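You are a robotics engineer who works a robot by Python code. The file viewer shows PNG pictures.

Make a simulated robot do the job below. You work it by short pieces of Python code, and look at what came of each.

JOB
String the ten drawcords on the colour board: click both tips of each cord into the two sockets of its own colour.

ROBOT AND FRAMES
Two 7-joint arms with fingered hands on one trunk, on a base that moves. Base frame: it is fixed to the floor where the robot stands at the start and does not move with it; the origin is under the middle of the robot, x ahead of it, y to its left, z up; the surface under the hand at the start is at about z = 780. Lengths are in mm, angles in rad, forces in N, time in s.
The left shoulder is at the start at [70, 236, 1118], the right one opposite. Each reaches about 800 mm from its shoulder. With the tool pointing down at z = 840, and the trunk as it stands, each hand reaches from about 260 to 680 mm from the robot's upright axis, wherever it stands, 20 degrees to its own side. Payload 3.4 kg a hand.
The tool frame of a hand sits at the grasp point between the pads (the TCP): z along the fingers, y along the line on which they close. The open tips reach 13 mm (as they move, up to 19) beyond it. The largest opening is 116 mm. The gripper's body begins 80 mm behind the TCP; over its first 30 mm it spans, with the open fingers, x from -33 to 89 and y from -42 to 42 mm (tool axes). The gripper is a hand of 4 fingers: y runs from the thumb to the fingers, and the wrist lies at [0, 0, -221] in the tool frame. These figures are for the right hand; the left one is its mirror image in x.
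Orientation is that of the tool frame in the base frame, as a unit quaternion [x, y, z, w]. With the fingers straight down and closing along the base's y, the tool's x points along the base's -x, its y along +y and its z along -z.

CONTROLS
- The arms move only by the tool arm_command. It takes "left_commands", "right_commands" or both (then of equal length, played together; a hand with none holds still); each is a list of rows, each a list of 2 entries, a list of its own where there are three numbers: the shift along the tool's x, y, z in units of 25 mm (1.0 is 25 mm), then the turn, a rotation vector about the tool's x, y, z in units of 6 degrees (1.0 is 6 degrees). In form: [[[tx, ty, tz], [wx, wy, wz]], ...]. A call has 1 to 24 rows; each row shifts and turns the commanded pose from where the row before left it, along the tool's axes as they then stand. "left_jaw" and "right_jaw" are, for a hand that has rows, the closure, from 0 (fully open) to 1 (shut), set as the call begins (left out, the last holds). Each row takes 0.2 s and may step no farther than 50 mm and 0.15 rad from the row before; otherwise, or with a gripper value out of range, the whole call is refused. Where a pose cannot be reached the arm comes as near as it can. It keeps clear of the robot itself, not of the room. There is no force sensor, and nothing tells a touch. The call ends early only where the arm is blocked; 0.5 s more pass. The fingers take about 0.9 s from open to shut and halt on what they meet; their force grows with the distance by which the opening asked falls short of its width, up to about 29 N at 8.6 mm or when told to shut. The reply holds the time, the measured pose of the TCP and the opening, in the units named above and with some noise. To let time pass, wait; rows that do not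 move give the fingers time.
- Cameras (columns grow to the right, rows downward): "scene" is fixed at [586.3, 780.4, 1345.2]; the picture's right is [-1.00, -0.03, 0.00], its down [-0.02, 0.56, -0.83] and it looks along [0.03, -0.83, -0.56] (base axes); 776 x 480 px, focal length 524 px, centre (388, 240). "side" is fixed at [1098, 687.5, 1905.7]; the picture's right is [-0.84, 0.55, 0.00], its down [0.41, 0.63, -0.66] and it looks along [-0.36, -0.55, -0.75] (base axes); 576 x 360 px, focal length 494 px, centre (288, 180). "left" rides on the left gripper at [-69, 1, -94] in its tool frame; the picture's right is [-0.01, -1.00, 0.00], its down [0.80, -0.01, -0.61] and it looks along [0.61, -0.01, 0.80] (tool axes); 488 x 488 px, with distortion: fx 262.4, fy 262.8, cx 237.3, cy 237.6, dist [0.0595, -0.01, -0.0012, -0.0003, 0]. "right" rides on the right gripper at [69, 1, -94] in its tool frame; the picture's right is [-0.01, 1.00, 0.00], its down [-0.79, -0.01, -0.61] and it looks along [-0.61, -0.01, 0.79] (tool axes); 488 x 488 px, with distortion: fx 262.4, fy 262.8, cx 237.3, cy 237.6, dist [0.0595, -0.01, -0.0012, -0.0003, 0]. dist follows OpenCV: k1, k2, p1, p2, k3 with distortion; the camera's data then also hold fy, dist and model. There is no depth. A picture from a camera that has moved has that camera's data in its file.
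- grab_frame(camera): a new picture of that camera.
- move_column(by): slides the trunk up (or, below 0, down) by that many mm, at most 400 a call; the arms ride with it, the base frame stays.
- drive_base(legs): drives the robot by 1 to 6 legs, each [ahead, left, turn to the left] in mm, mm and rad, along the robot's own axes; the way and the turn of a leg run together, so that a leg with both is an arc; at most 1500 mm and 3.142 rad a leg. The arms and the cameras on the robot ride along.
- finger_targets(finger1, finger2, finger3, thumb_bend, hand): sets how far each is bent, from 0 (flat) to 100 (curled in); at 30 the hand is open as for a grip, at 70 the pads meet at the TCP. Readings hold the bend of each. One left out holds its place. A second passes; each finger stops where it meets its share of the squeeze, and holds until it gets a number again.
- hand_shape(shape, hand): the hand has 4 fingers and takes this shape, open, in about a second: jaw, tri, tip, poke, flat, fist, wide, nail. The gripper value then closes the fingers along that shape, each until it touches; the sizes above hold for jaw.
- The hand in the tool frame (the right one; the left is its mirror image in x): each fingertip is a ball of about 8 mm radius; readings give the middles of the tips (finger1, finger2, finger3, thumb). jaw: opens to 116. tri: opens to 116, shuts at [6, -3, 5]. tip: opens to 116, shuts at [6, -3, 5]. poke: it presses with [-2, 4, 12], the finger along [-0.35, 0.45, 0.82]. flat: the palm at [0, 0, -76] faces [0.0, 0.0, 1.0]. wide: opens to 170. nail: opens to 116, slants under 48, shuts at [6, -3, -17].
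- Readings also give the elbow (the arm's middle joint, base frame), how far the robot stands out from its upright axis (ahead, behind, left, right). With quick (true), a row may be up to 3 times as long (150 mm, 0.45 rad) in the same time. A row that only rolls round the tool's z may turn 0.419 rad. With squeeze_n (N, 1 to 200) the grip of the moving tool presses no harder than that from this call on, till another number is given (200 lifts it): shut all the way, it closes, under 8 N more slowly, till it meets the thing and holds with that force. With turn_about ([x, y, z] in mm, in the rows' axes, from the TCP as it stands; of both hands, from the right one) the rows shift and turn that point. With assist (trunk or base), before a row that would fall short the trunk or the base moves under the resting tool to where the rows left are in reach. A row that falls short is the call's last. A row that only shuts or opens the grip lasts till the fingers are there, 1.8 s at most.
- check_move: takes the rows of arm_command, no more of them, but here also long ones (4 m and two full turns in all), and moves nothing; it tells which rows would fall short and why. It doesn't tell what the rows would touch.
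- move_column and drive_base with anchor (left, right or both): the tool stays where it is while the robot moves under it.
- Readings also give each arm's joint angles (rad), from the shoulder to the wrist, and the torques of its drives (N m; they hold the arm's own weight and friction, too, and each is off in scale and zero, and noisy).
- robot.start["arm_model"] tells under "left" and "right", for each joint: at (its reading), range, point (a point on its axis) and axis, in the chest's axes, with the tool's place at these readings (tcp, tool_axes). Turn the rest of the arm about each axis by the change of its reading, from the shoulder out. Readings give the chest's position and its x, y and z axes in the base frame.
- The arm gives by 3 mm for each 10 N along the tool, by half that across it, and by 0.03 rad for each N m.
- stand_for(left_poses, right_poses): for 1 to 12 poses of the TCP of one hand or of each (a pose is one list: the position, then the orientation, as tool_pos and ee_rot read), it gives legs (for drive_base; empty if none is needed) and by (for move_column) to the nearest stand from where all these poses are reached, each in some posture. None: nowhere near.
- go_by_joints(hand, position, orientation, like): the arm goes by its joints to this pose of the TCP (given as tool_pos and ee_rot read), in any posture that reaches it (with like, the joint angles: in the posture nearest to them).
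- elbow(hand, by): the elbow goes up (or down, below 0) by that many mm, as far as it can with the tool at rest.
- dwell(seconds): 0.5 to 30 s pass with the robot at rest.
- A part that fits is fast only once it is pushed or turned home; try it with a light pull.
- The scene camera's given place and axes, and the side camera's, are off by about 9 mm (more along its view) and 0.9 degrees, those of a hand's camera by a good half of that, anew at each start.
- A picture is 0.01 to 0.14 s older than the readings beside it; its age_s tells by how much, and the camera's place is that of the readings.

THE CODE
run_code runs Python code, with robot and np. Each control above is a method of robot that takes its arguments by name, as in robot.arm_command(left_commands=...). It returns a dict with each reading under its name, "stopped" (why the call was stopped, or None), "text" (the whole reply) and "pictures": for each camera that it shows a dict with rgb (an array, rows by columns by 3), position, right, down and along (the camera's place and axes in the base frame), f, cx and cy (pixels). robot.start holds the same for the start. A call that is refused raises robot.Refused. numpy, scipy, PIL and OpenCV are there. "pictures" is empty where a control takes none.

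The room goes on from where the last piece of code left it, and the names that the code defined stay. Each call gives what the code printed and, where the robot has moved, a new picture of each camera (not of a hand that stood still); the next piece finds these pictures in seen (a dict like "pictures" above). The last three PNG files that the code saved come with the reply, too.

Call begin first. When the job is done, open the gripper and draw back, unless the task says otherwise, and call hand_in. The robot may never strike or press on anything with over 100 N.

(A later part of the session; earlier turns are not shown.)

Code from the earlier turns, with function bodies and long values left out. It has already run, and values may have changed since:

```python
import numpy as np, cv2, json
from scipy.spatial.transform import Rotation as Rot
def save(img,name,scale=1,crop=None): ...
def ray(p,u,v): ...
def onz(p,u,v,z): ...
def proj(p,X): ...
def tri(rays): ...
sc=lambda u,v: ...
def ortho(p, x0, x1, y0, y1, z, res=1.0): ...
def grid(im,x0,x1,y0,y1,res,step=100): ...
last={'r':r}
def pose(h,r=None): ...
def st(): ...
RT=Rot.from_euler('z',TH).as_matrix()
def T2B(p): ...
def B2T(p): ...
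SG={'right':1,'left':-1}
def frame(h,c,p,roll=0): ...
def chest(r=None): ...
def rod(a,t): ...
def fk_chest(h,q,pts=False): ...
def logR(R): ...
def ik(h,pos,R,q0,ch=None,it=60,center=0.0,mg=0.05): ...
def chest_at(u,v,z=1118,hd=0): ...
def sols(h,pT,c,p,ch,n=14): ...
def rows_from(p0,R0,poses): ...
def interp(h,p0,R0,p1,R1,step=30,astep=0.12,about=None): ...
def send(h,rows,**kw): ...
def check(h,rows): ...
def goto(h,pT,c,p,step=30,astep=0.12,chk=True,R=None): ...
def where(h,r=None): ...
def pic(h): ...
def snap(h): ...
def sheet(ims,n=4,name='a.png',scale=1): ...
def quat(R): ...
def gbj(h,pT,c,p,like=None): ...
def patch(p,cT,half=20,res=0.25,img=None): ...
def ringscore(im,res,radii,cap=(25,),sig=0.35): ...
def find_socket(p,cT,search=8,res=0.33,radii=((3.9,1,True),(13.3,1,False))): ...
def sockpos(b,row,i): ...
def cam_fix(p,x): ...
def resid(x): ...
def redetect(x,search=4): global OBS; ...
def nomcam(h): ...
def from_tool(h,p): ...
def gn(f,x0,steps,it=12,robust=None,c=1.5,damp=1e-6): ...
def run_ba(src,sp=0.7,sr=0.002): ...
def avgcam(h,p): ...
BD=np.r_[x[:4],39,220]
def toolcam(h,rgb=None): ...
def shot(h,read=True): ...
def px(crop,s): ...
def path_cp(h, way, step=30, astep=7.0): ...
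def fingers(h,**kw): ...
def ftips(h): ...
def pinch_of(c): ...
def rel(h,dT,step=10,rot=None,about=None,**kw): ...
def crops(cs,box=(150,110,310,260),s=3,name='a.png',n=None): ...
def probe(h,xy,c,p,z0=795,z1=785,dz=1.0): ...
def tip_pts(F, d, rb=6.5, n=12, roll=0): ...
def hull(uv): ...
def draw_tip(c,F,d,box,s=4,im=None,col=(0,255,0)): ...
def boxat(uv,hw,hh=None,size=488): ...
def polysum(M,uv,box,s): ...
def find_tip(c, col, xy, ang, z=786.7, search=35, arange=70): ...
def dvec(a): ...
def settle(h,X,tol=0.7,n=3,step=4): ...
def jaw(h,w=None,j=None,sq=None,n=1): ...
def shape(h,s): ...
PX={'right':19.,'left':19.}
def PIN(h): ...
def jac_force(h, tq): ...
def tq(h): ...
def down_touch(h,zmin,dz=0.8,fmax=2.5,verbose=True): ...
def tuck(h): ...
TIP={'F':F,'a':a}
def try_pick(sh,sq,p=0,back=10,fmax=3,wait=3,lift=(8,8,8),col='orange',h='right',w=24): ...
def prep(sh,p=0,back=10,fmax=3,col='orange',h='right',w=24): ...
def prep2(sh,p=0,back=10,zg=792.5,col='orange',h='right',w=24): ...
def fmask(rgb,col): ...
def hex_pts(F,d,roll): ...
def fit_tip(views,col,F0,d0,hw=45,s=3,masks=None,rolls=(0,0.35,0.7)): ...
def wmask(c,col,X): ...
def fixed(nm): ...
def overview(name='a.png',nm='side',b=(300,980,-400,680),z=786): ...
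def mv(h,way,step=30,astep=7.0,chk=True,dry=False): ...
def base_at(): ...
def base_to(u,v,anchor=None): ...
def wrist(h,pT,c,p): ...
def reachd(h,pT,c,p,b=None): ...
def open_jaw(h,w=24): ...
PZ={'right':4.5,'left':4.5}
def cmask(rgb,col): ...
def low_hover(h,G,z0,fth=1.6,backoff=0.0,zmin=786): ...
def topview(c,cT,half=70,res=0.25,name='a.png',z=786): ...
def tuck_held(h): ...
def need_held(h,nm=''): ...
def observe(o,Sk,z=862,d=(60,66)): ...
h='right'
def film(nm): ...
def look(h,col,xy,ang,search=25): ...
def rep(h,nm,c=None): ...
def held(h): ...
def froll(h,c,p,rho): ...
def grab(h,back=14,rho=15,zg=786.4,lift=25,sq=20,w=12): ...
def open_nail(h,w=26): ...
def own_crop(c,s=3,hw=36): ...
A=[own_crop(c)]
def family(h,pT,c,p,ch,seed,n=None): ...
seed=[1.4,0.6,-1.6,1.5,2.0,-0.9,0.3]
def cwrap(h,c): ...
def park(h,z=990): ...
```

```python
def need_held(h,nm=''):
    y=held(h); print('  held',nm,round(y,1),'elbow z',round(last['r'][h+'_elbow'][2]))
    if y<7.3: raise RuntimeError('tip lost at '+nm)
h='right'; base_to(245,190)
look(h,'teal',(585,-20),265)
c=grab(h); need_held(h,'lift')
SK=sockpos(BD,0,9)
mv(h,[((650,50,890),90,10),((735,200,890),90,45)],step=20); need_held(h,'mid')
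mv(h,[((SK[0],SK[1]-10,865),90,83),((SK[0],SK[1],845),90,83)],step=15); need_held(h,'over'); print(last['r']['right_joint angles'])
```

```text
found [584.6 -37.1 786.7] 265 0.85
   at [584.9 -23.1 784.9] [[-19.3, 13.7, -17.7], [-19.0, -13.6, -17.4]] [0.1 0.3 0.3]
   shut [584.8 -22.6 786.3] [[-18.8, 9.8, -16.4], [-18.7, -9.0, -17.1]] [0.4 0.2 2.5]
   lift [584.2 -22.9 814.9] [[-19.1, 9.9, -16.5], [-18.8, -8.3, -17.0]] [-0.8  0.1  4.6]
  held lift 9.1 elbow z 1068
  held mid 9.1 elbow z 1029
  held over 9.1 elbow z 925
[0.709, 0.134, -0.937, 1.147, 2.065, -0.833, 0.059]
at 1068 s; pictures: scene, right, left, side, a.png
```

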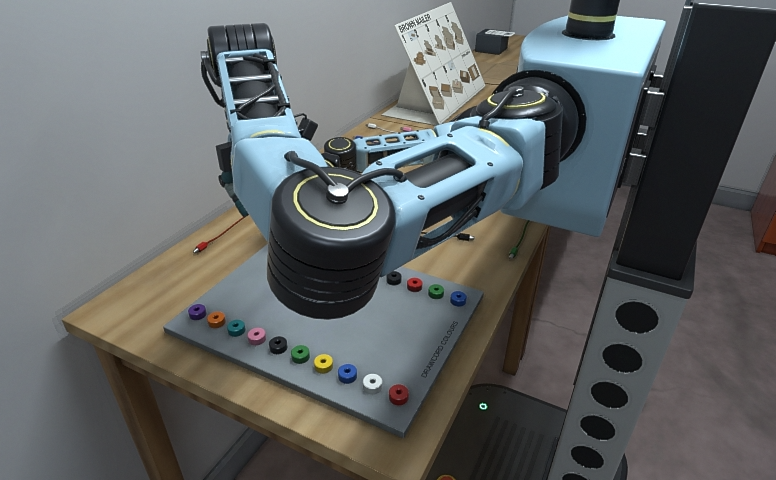

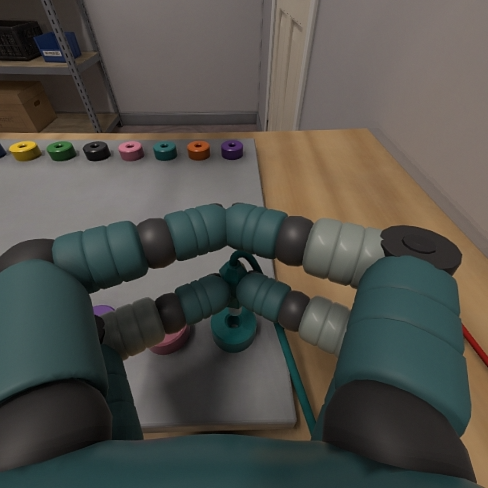

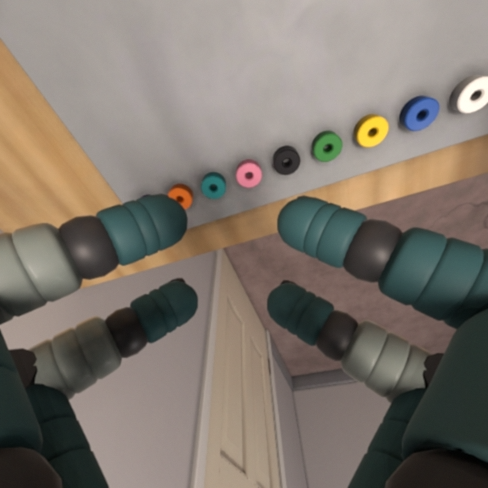

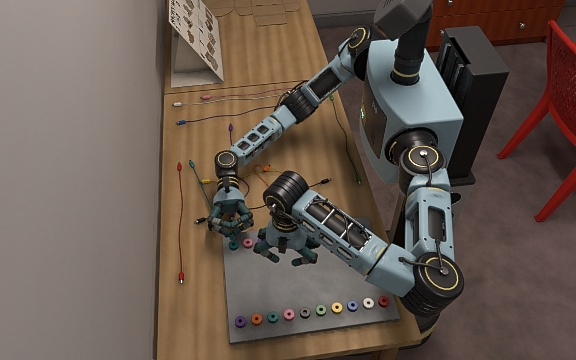

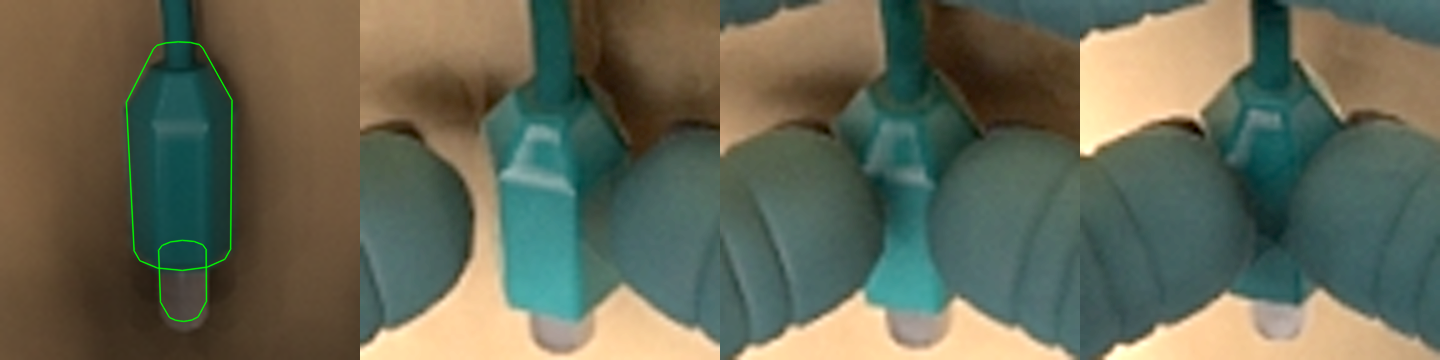

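```python
observe('left',SK,d=(75,82),z=858)
def nominal(c,back=None):
    h=c['h']; t,R=c['tool']; y=(c['tips'][1,1]+c['tips'][2,1])/2; back=back or TIP['back']
    d=np.array([-SG[h],0,0.]); F=np.array([-19.*SG[h],y,-9.0])+d*back
    return B2T(t+R@F),B2T(R@d)
def show_tip(c,F,d,hw=30,s=7,extra=None):
    b=boxat(proj(c,T2B(F-4*d))[0],hw)
    im=cv2.resize(np.ascontiguousarray(c['rgb'][b[1]:b[3],b[0]:b[2]]),None,fx=s,fy=s,interpolation=cv2.INTER_CUBIC).astype(np.float32)
    im=(np.clip(im/max(90,np.percentile(im,98)),0,1)**0.75*255).astype(np.uint8)
    im=draw_tip(c,T2B(F),T2B(d),b,s,im=im)
    if extra is not None:
        t=np.arange(0,6.3,0.3); 
        for rr in (3.9,13.3):
            uv=(proj(c,(extra+np.stack([rr*np.cos(t),rr*np.sin(t),0*t],1))@RT.T)-b[:2]+0.5)*s-0.5
            for q in uv: cv2.circle(im,(int(round(q[0])),int(round(q[1]))),1,(255,0,0),-1)
    return im
cw=shot(h); co=shot('left'); F,d=nominal(cw); print(F,d,F+10*d,SK)
sheet([show_tip(cw,F,d,36,7,SK),show_tip(co,F,d,36,7,SK)],2)
```

```text
[744.382 338.137 830.461] [ 0.002 -0.123 -0.992] [744.4   336.904 820.538] [743.421 341.613 804.556]
at 1075 s; pictures: scene, left, side, a.png
```

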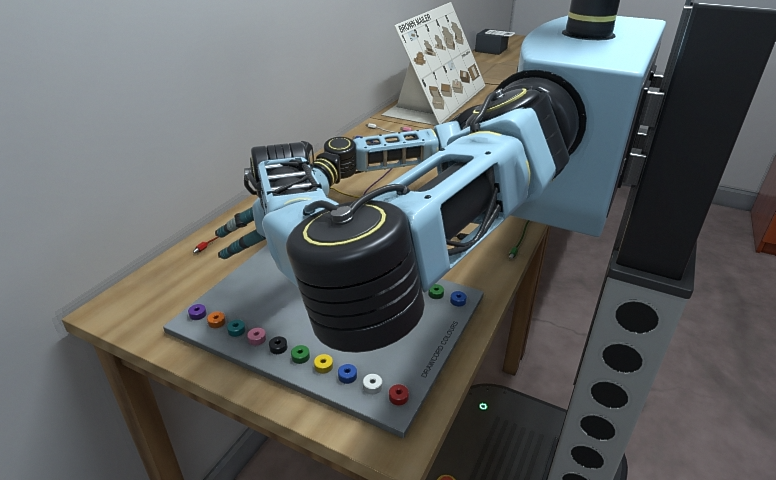

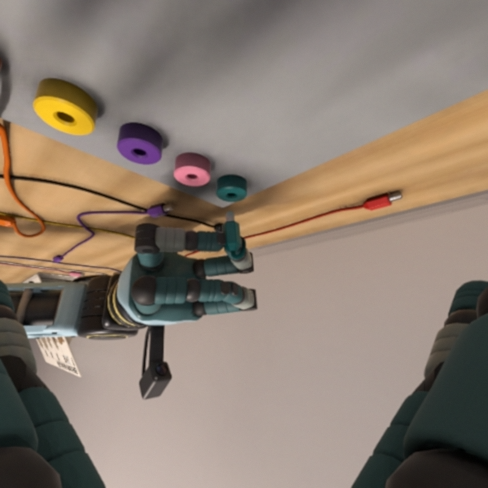

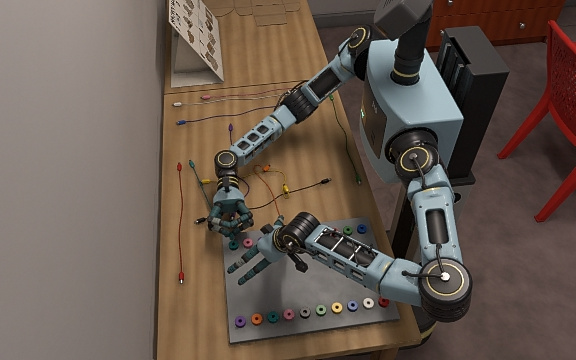

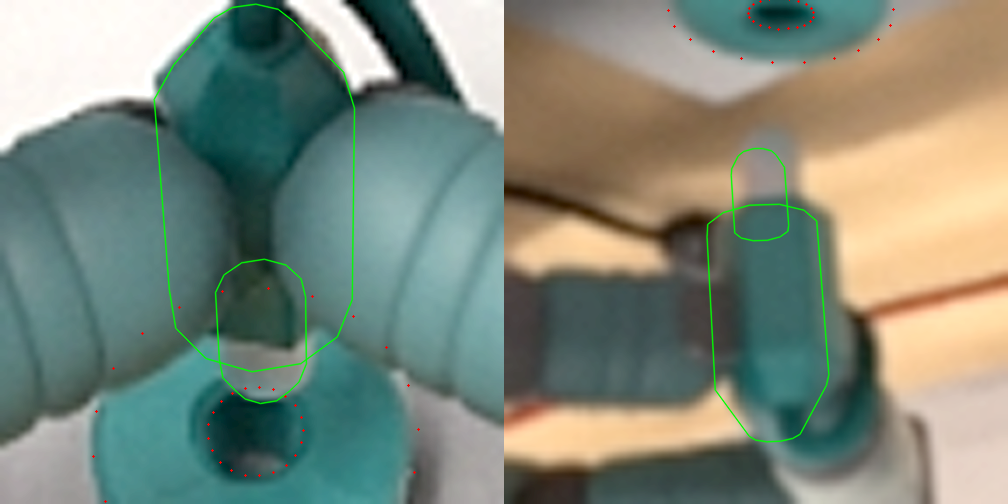

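```python
bW=boxat(proj(cw,T2B(F-4*d))[0],36);bO=boxat(proj(co,T2B(F-4*d))[0],36);fW=px(bW,7);fO=px(bO,7)
Pc,e=tri([ray(cw,*fW(266,350)),ray(co,*fO(268,152))]); Tl,e2=tri([ray(cw,*fW(258,42)),ray(co,*fO(283,410))]); t,R=cw['tool']
print(B2T(Pc),e,B2T(Tl),e2,np.linalg.norm(Pc-Tl),'tool',R.T@(Pc-t),R.T@(Tl-t),cw['tips'][[1,2]])
Sm,s_,_=find_socket(cw,SK,3,radii=((3.9,1,True),(13.3,0.7,False))); print(Sm,s_,find_socket(co,SK,3)[:2])
PE=R.T@(Pc-t)+np.array([-3.2,0,0])
def pin_end(c,PE): t,R=c['tool']; return B2T(t+R@PE)
def insert(h,SK,PE,fmax=11,obs=None,zend=793.5):
    c=shot(h); x=pin_end(c,PE); rel(h,[SK[0]-x[0],SK[1]-x[1],812-x[2]],step=5)
    for k in range(2):
        c=shot(h); x=pin_end(c,PE); e=SK[:2]-x[:2]
        rel(h,[e[0]*0.7,e[1]*0.7,-2 if k==0 else 807.5-x[2]])
    c=shot(h); TIP['t0']=tq(h); log=[]; cs=[c]; print('  start',(pin_end(c,PE)-[SK[0],SK[1],0]).round(1))
    for k in range(18):
        rel(h,[0,0,-1.5]); c=shot(h); f=jac_force(h,tq(h)-TIP['t0']); x=pin_end(c,PE); log.append((round(x[2],1),round(f[2],1)))
        if obs: cs.append(pic(obs))
        if f[2]>fmax or x[2]<zend or (x[2]>802.5 and f[2]>5): break
    print('  ',[(float(a),float(b)) for a,b in log],'lat',(x[:2]-SK[:2]).round(1),f[:2].round(1),'y',round(held(h),1))
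    TIP['f']=f[2]; return cs,c
cs,c=insert(h,SK,PE,obs='left')
crops(cs[1::2],boxat(proj(co,T2B(SK+[0,0,12]))[0],24,30),s=4,n=len(cs[1::2]))
```

```text
[744.669 339.268 821.11 ] [0.06421519576323946, 0.06421519576313008] [744.716 342.674 852.863] [0.027476357123218914, 0.027476357123066585] 31.935091254391715 tool [-42.141   1.071  -6.724] [-10.21    1.177  -7.259] [[-19.1   9.9 -16.5]
 [-18.8  -8.3 -17. ]]
[742.908 340.937 804.556] 7.375531196594238 (array([743.101, 342.045, 804.556]), 8.011785507202148)
  start [ -0.5  -0.5 806.4]
   [(804.9, 0.1), (804.2, 0.0), (803.1, 1.0), (802.2, 2.4), (801.3, 3.1), (799.1, 5.4), (798.9, 5.8), (798.5, 9.7), (798.2, 11.1)] lat [ 0.  -0.1] [0.4 0.3] y 8.9
at 1089 s; pictures: scene, right, side, a.png
```

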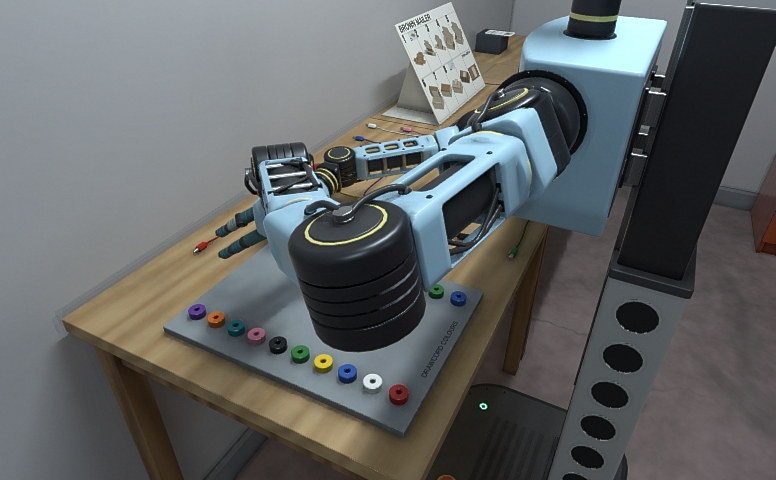

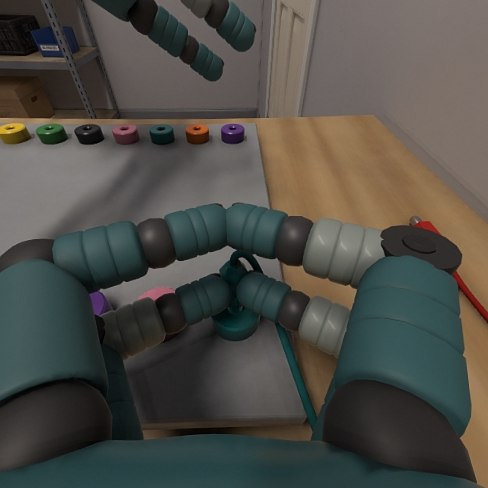

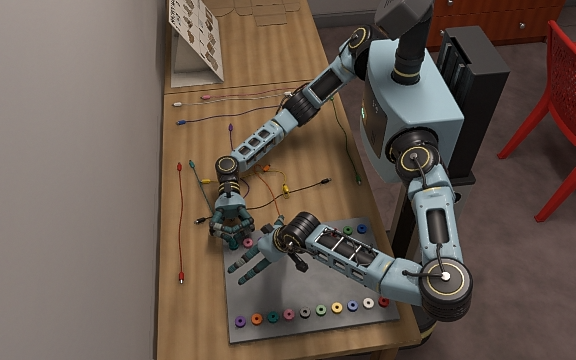

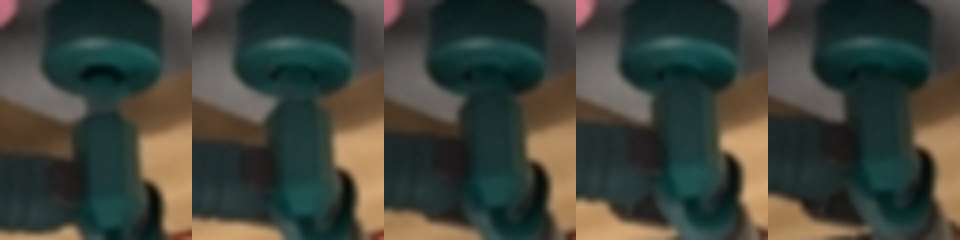

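```python
def release(h,c_):
    rel(h,[0,0,max(0,TIP['f']-2)/2.2],step=3); jaw(h,16,sq=200); rel(h,-dvec(c_)*22+[0,0,2],step=8); rel(h,-dvec(c_)*8+[0,0,30],step=12)
def show_seat(c,SK,hw=26,s=6):
    return show_tip(c,SK+[0,0,0.9],np.array([0,0,-1.]),hw,s)
release(h,90); cw=shot(h); co=shot('left')
sheet([show_seat(co,SK,30)],1)
```

```text
at 1094 s; pictures: scene, right, side, a.png
```

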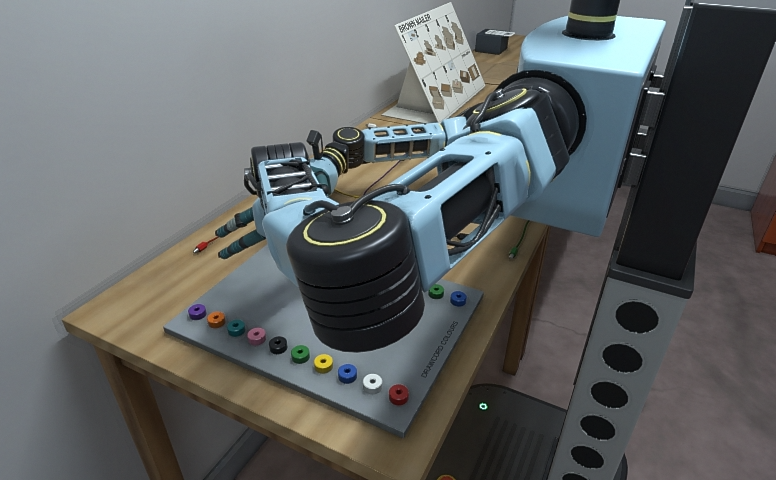

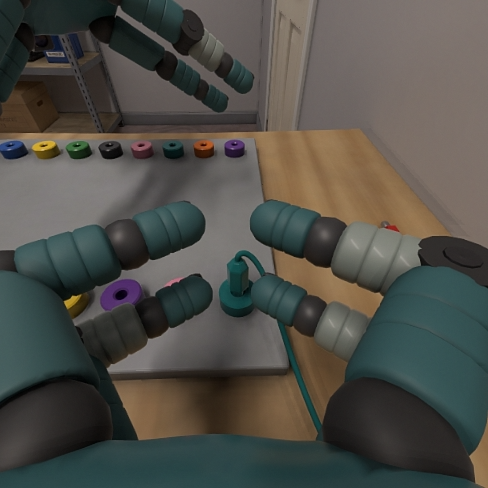

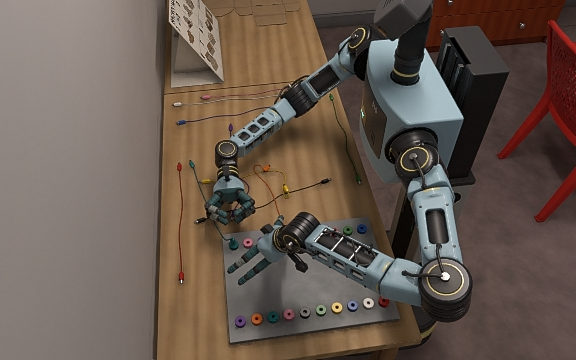

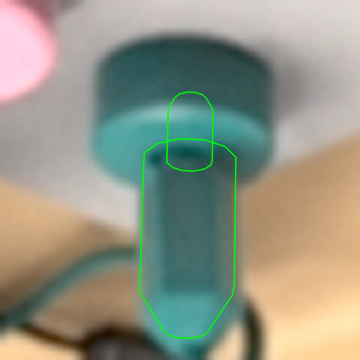

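```python
def press(h,SK,c_,p=8,fmax=15):
    PX[h]=19.; x,_,p0=where(h)
    mv(h,[(SK+[0,0,85]-dvec(c_)*25,c_,45),(SK+[0,0,85]-dvec(c_)*10,c_,p)],step=20)
    shape(h,'jaw'); jaw(h,22,sq=200); PZ[h]=4.5
    mv(h,[(SK+[0,0,45],c_,p)],step=12); c=settle(h,[SK[0],SK[1],840],tol=0.8)
    jaw(h,1.0); st(); rel(h,[0,0,-0.7]); st(); TIP['t0']=tq(h); log=[]; c0=shot(h,read=False)
    for k in range(16):
        rel(h,[0,0,-1.6]); c=shot(h); f=jac_force(h,tq(h)-TIP['t0']); x=pinch_of(c); log.append((float(round(x[2],1)),float(round(f[2],1))))
        if f[2]>fmax or x[2]<829: break
    print('  press',log,'lat',(x[:2]-SK[:2]).round(1),c['tips'][[0,3]].tolist())
    rel(h,[0,0,f[2]/2.3],step=3); jaw(h,20); rel(h,[0,0,22],step=8)
    return c0,c
mv('left',[((620,480,930),150,-10)]); open_nail('left'); park('left'); rel(h,[0,-20,30]); base_to(245,290)
c0,c1=press(h,SK,90)
jaw(h,70); mv(h,[(SK+[0,-40,45],90,62)],step=15); cw=shot(h)
sheet([own_crop(c0,4),own_crop(c1,4),show_seat(cw,SK,30)],3)
```

```text
press [(839.4, 4.2), (840.0, 7.0), (837.9, 5.6), (835.7, 5.7), (835.3, 8.7), (835.2, 11.2), (834.7, 15.4)] lat [-0.5 -1.2] [[18.4, 8.3, 5.3], [18.8, -4.7, 4.8]]
at 1133 s; pictures: scene, right, left, side, a.png
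```

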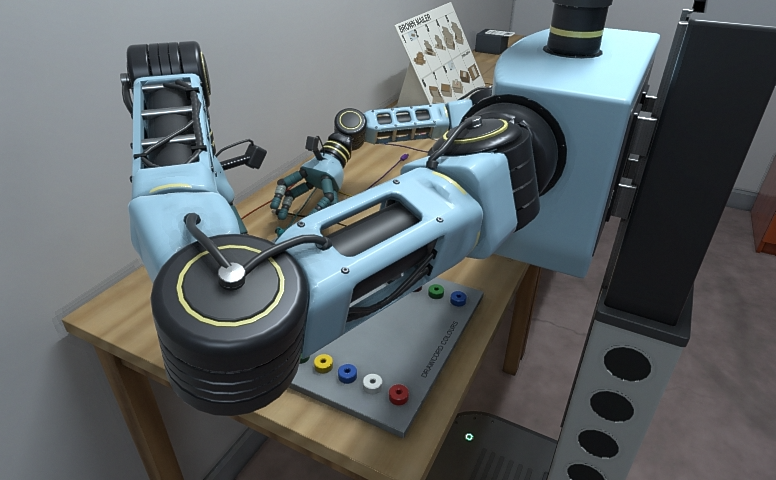

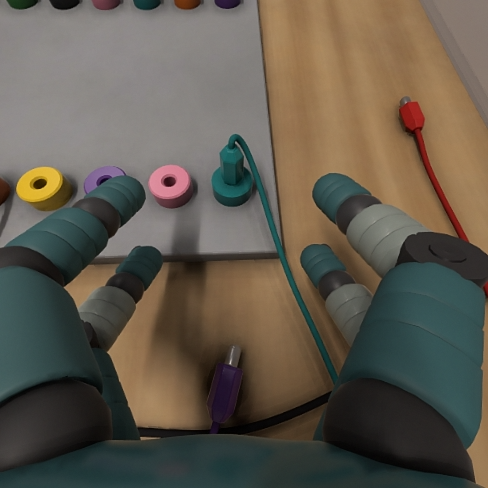

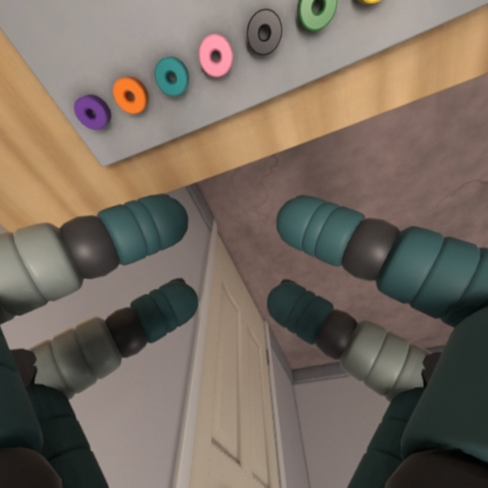

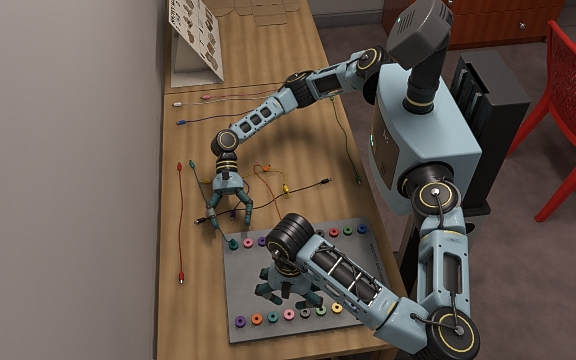

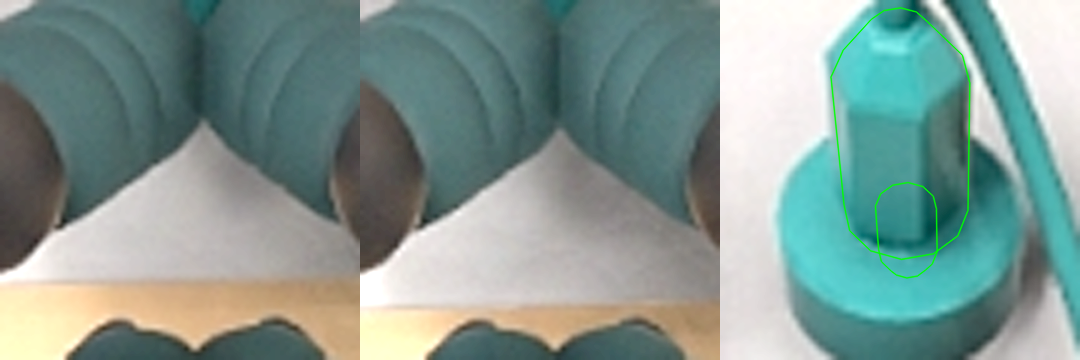

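```python
shape(h,'wide')
mv(h,[((700,360,900),90,10),((665,372,855),90,-42)]); cw=shot(h)
def seat_crop(c,SK,hw=24,s=7):
    b=boxat(proj(c,T2B(SK+[0,0,8]))[0],hw); im=cv2.resize(np.ascontiguousarray(c['rgb'][b[1]:b[3],b[0]:b[2]]),(2*24*7,)*2,interpolation=cv2.INTER_CUBIC).astype(np.float32)
    im=(np.clip(im/max(90,np.percentile(im,98)),0,1)**0.75*255).astype(np.uint8)
    return np.ascontiguousarray(im[::-1,::-1]) if c['down'][2]>0 else im
sheet([seat_crop(cw,sockpos(BD,0,9),30),seat_crop(cw,sockpos(BD,0,5),30)],2)
```

```text
Traceback (most recent call last):
  File "code86", line 3, in <module>
    mv(h,[((700,360,900),90,10),((665,372,855),90,-42)]); cw=shot(h)
    ~~^^^^^^^^^^^^^^^^^^^^^^^^^^^^^^^^^^^^^^^^^^^^^^^^^^
  File "code55", line 13, in mv
    raise RuntimeError(msg)
RuntimeError: CHECK: right hand would fall short: row 15, 16 (row 15: joint 2, 6 at its end (1 is at the shoulder); short by 5.0 mm and 0.07 rad; no clear posture reaches the last pose from here; it does with the base 71.0 mm ahead and 71.0 to the left; it does with the tool turned by [0.244, -0.122, 0.0] rad about the base axes; with assist the robot looks for a place from which the rows are in reach)
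at 1133 s; pictures: scene, right, side
```

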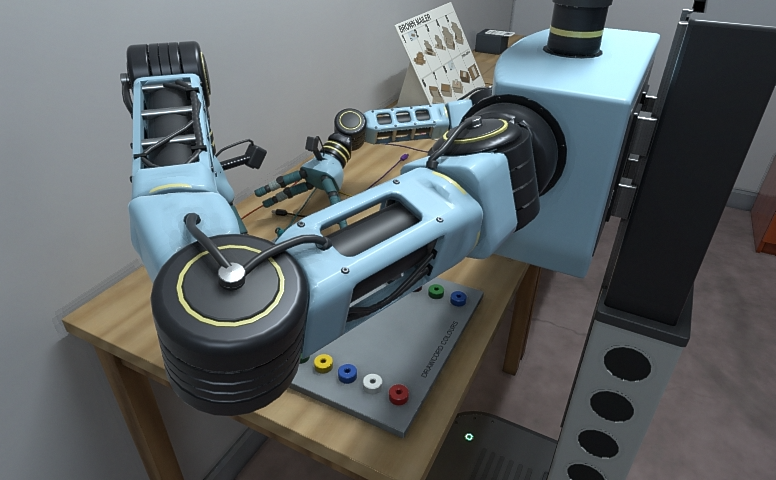

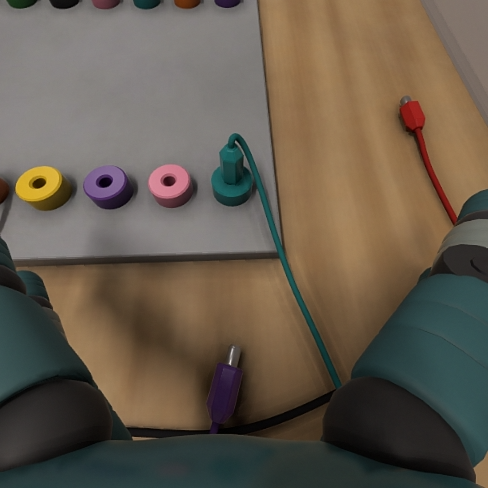

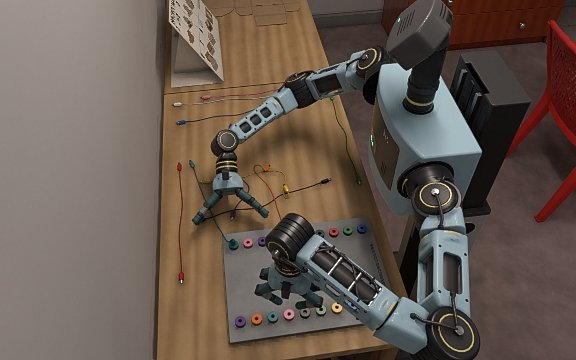

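```python
def seat_crop(c,SK,hw=24):
    b=boxat(proj(c,T2B(SK+[0,0,8]))[0],hw); im=cv2.resize(np.ascontiguousarray(c['rgb'][b[1]:b[3],b[0]:b[2]]),(300,300),interpolation=cv2.INTER_CUBIC).astype(np.float32)
    im=(np.clip(im/max(90,np.percentile(im,98)),0,1)**0.75*255).astype(np.uint8)
    return np.ascontiguousarray(im[::-1,::-1]) if c['down'][2]>0 else im
mv(h,[((690,280,910),110,10),((665,290,900),270,-10),((665,300,850),270,-42)]); cw=shot(h)
sheet([seat_crop(cw,sockpos(BD,0,9),32),seat_crop(cw,sockpos(BD,0,5),32)],2)
```

```text
at 1143 s; pictures: scene, right, side, a.png
```

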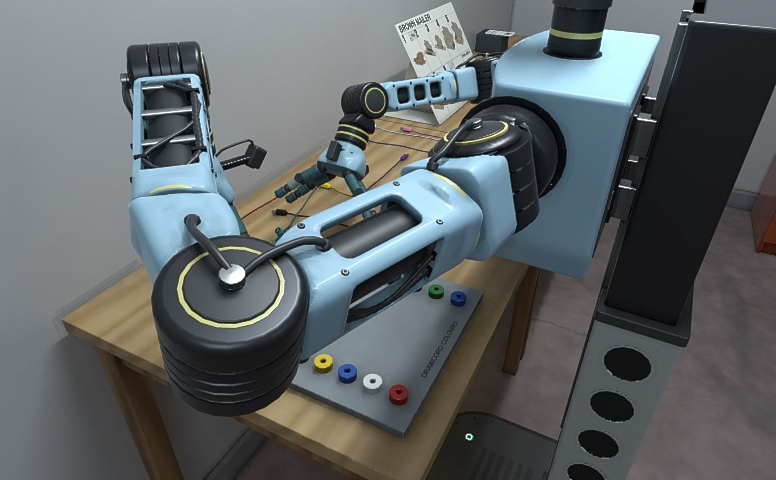

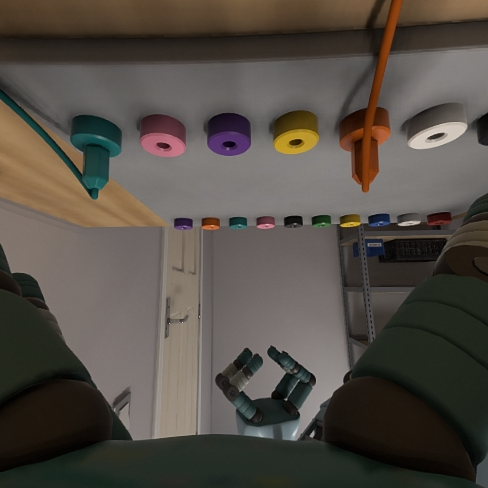

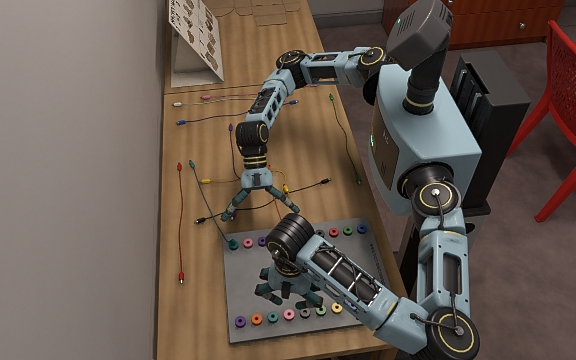

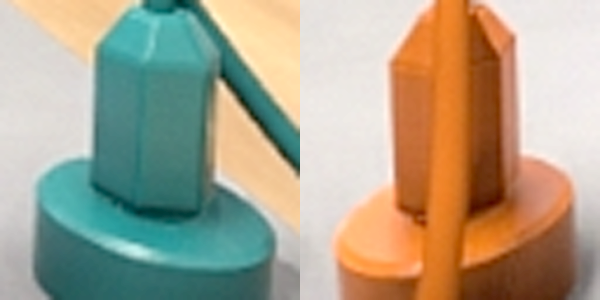

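```python
def base_to(u,v,hd=0):
    assert u<=260 and (u<60 or -45<=v<=330) and (hd==0 or 20<=v<=250)
    b,h0=base_at(); hd=np.radians(hd); legs=[]; cur=h0
    if hd==0 and abs(h0)>0.03: legs.append([0,0,float(-h0)]); cur=0
    d=Rot.from_euler('z',-cur).apply([u-b[0],v-b[1],0])
    if np.hypot(*d[:2])>12: legs.append([float(d[0]),float(d[1]),0.0])
    if abs(hd-cur)>0.03: legs.append([0,0,float(hd-cur)])
    if not legs: return
    r=robot.drive_base(legs=legs); last['r']=r
    if r['stopped']: raise RuntimeError('drive: '+str(r['stopped']))
    st()
def cwrap(h,c):
    o=np.degrees(base_at()[1])*0.7
    return (c+40-o)%360-40+o if h=='right' else (c-40-o)%360+40+o
def park(h,z=990):
    PX[h]=19.; b,hd=base_at(); x,c,p=where(h); way=[]
    if x[2]<900: way.append(((x[0],x[1],900),c,p))
    X=np.r_[b,0]+Rot.from_euler('z',hd).apply([370,-SG[h]*300,z])
    mv(h,way+[(X,180-SG[h]*70+np.degrees(hd),0)])
mv(h,[((665,280,900),270,-10)]); open_nail(h); park(h); base_to(235,80,-28)
overview(b=(300,950,-360,420))
```

```text
at 1157 s; pictures: scene, right, left, side, a.png
```

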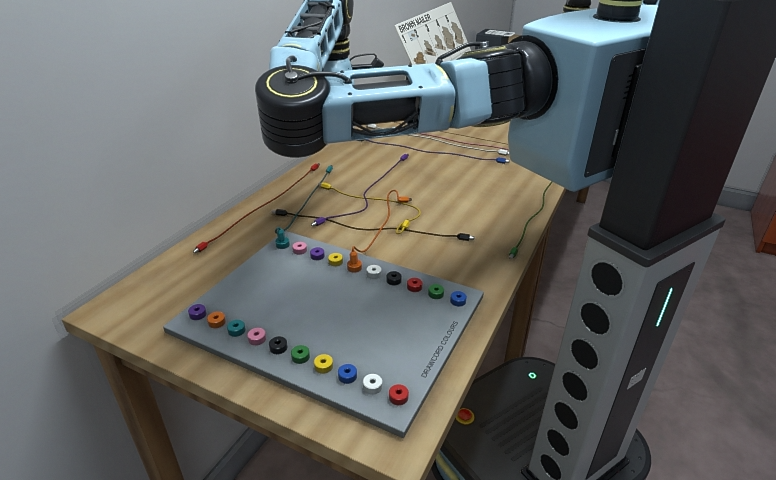

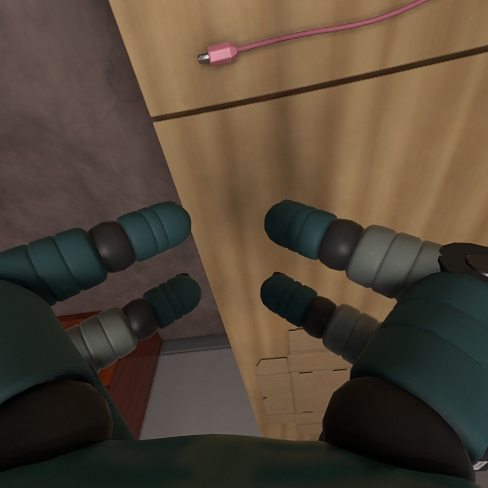

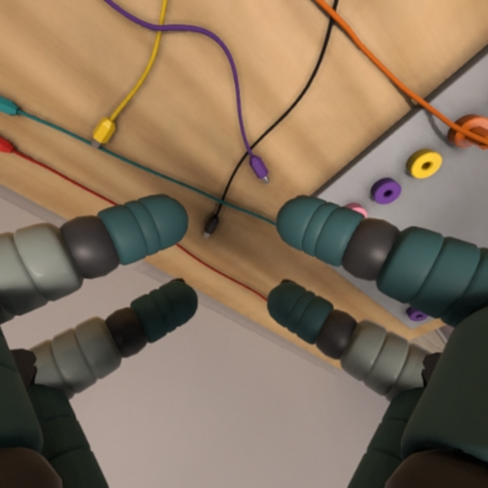

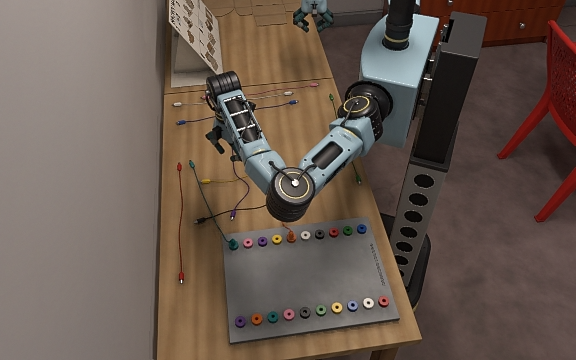

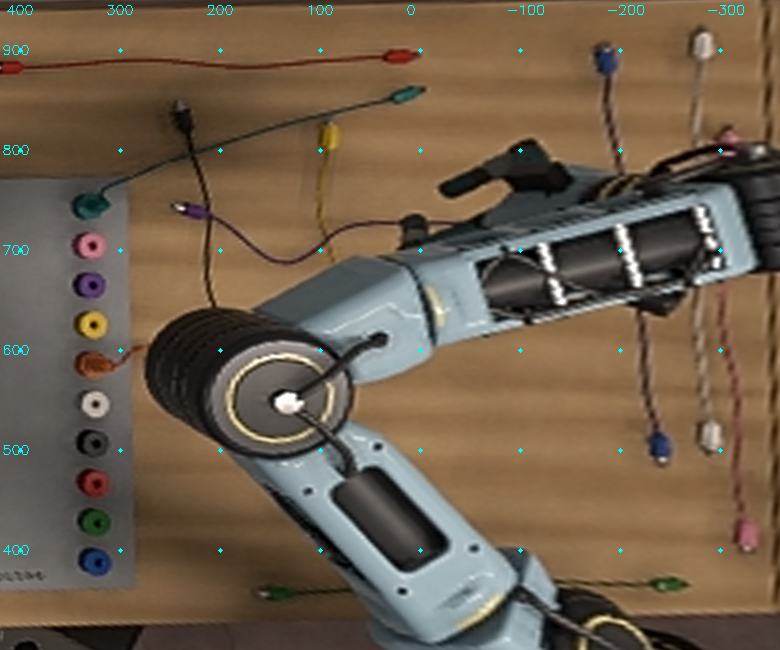

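```python
def grab(h,low=180,back=14,rho=15,zg=786.2,lift=25,sq=20,w=12):
    PX[h]=-19.; F,a=TIP['F'],TIP['a'];G=F-back*dvec(a);G[2]=zg
    rho=rho*np.sign(np.cos(np.radians(low-(a+180-90*SG[h]))))
    jaw(h,w,sq=200); PZ[h]=-9.0; st(); R=froll(h,a+180,0,rho); zt=B2T(R[:,2])
    if not goto(h,G-zt*28,0,0,step=12,R=R): raise RuntimeError('reach')
    settle(h,G-zt*14,tol=1.0,n=2); settle(h,G-zt*5,n=2); TIP['t0']=tq(h); c0=settle(h,G,tol=0.55,n=3); rep(h,'at',c0)
    jaw(h,j=1,sq=sq); st();st(); c1=rep(h,'shut')
    rel(h,[0,0,4]); rel(h,[0,0,lift],step=6)
    goto(h,where(h)[0],a+180,0,chk=False); c2=shot(h)
    TIP['back']=back; TIP['views']=[c2]; TIP['ims']=[TIP['im'],own_crop(c0,4),own_crop(c2,4)]
    sheet(TIP['ims'],3); need_held(h,'lift'); return c2
def carry(h,way,nm,step=20):
    mv(h,way,step=step); need_held(h,nm); TIP['views'].append(shot(h))
def pin_in_hand(h):
    vs=TIP['views'][-3:]; tc=toolcam(h); y=np.mean([(c['tips'][1,1]+c['tips'][2,1])/2 for c in vs]); d=np.array([-SG[h],0,0.])
    F0=np.array([-19.*SG[h],y,-6.9])+d*(TIP['back']+1.8); C=F0+6.8*d; uv0=proj(tc,C)[0]; dist=np.linalg.norm(C-tc['position'])
    rr=abs(proj(tc,C+[0,3.2,0])[0][0]-uv0[0]); an=np.radians(np.arange(5,176,10)); n=np.stack([np.cos(an),np.sin(an)],1)
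    G=[]
    for c in vs:
        f=cv2.GaussianBlur(np.log(c['rgb'].astype(np.float32)+15),(0,0),0.7); G.append((cv2.Sobel(f,cv2.CV_32F,1,0),cv2.Sobel(f,cv2.CV_32F,0,1)))
    g=np.arange(-7,7.1,0.33); DU,DV=np.meshgrid(g,g); sc_=0
    for nn in n:
        mx=(uv0[0]+DU+rr*nn[0]).astype(np.float32); my=(uv0[1]+DV+rr*1.05*nn[1]).astype(np.float32)
        for gx,gy in G: sc_=sc_+np.sqrt(np.sqrt(((cv2.remap(gx,mx,my,1)*nn[0]+cv2.remap(gy,mx,my,1)*nn[1])**2).mean(2)))
    sc_=sc_/len(n)/len(G)-0.003*(DU**2+DV**2); i=np.unravel_index(sc_.argmax(),sc_.shape); uv=uv0+[DU[i],DV[i]]
    o,r_=ray(tc,*uv); C2=o+r_*(C[2]-o[2])/r_[2]
    PE=C2+3.2*d; print('  pin shift',(C2-C).round(1),'PE',PE.round(1),'score',round(float(sc_[i]),2)); TIP['PE']=PE
    return PE
def show_pin(c,PE,SK=None,hw=30,s=6):
    t,R=c['tool']; d=B2T(R@np.array([-SG[c['h']],0,0.])); return show_tip(c,pin_end(c,PE)-10*d,d,hw,s,SK)
h='left'; open_nail(h)
look(h,'teal',(856,13),288)
grab(h,low=180)
carry(h,[((800,150,930),140,0),((760,300,980),200,0)],'up')
base_to(190,300); need_held(h,'driven'); print(where(h))
```

```text
found [856.7   7.3 786.7] 282 0.78
   at [854.1  20.4 786.3] [[19.4, 13.8, -17.2], [18.9, -14.1, -17.6]] [-0.1  0.   0.3]
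   shut [853.9  20.8 786.5] [[19.2, 8.9, -17.0], [18.7, -8.8, -16.9]] [0.3 0.  2.1]
  held lift 8.9 elbow z 1048
  held up 8.9 elbow z 1138
  held driven 4.6 elbow z 1136
Traceback (most recent call last):
  File "code89", line 36, in <module>
    base_to(190,300); need_held(h,'driven'); print(where(h))
                      ~~~~~~~~~^^^^^^^^^^^^
  File "code81", line 4, in need_held
    if y<7.3: raise RuntimeError('tip lost at '+nm)
              ^^^^^^^^^^^^^^^^^^^^^^^^^^^^^^^^^^^^^
RuntimeError: tip lost at driven
at 1192 s; pictures: scene, right, left, side, a.png
```

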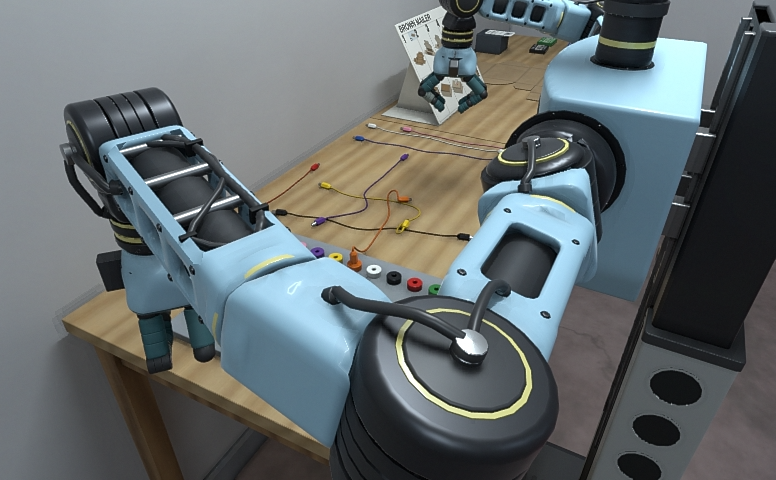

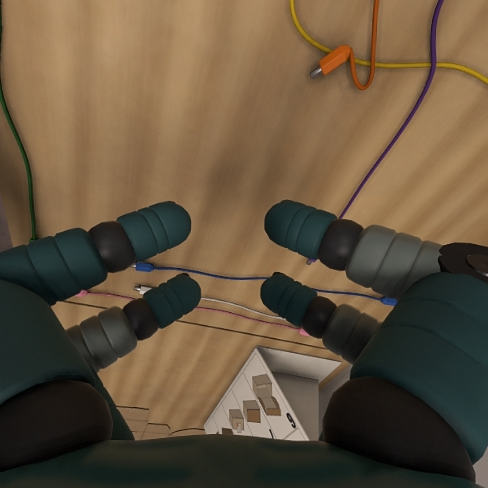

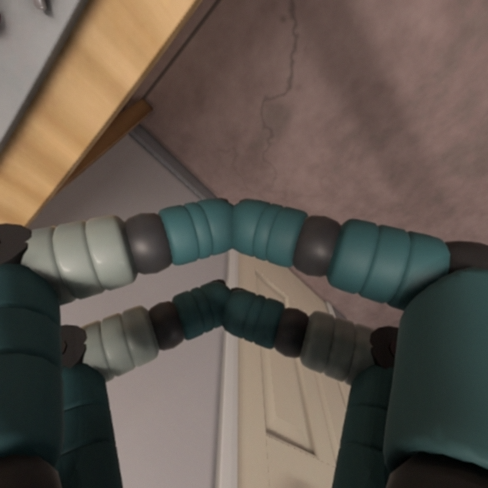

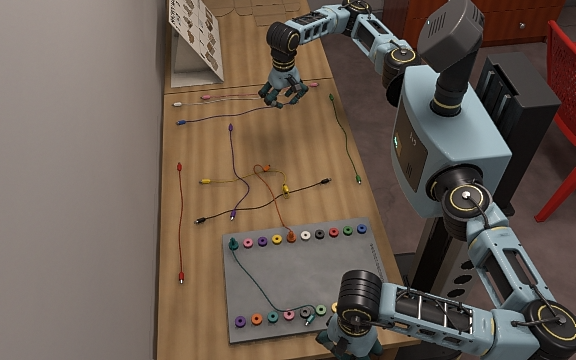

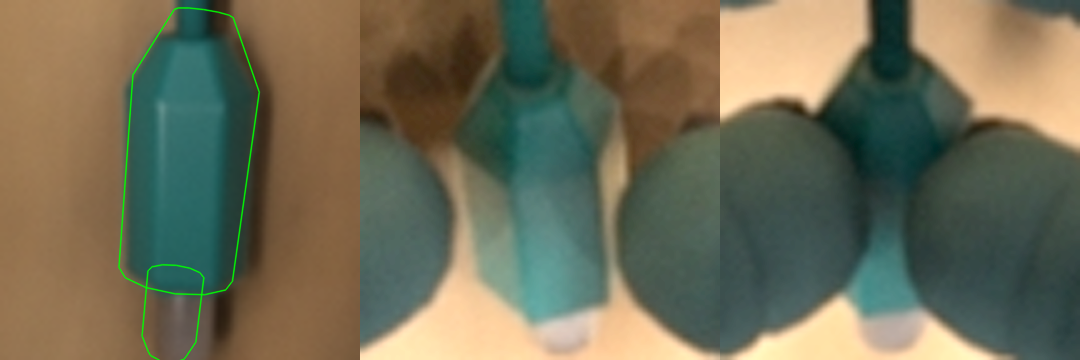

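```python
import inspect
overview('a.png')
save(robot.grab_frame(camera='scene')['pictures']['scene']['rgb'],'b.png')
```

```text
at 1192 s; pictures: a.png, b.png
```

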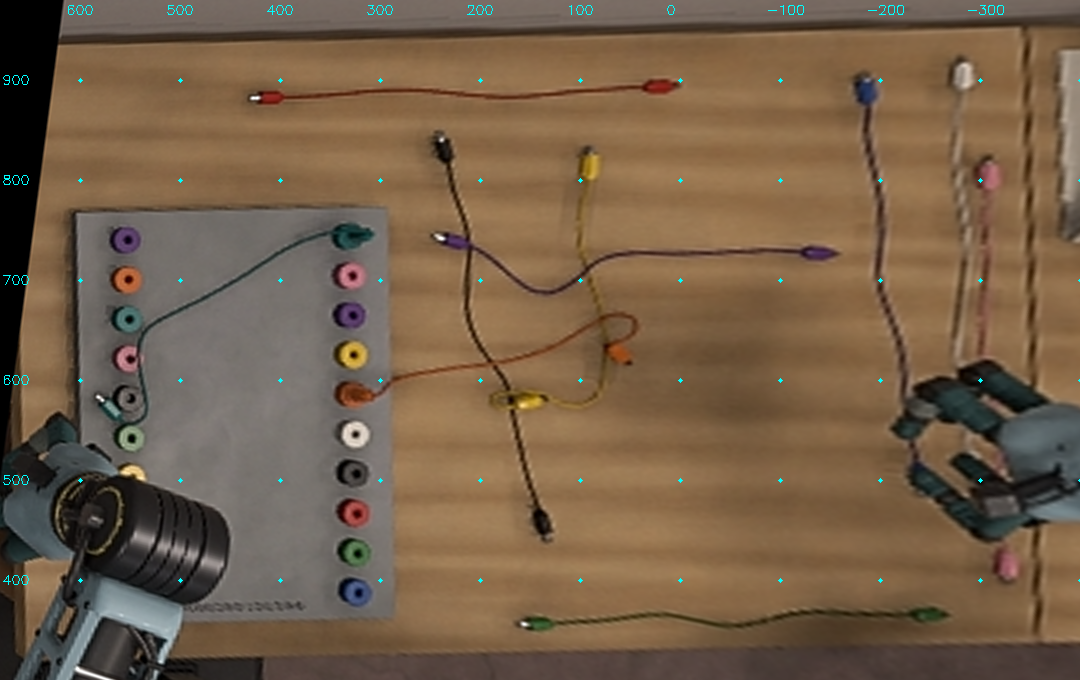

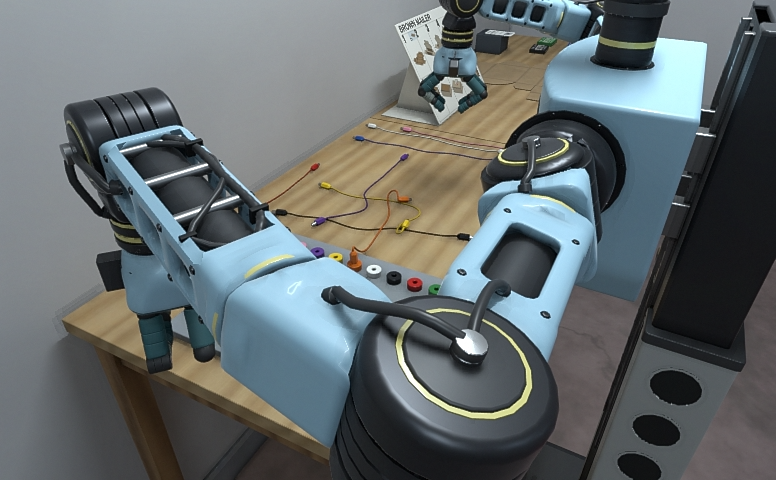

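```python
h='left'; open_nail(h,26)
print(where(h))
mv(h,[((575,590,960),225,0),((578,582,870),225,0)])
c=shot(h); topview(c,(565,565),half=70,z=798,name='a.png'); save(c['rgb'],'b.png',2)
```

```text
(array([518.5, 721.5, 989.9]), np.float64(228.3), np.float64(0.1))
at 1196 s; pictures: scene, left, side, a.png, b.png
```

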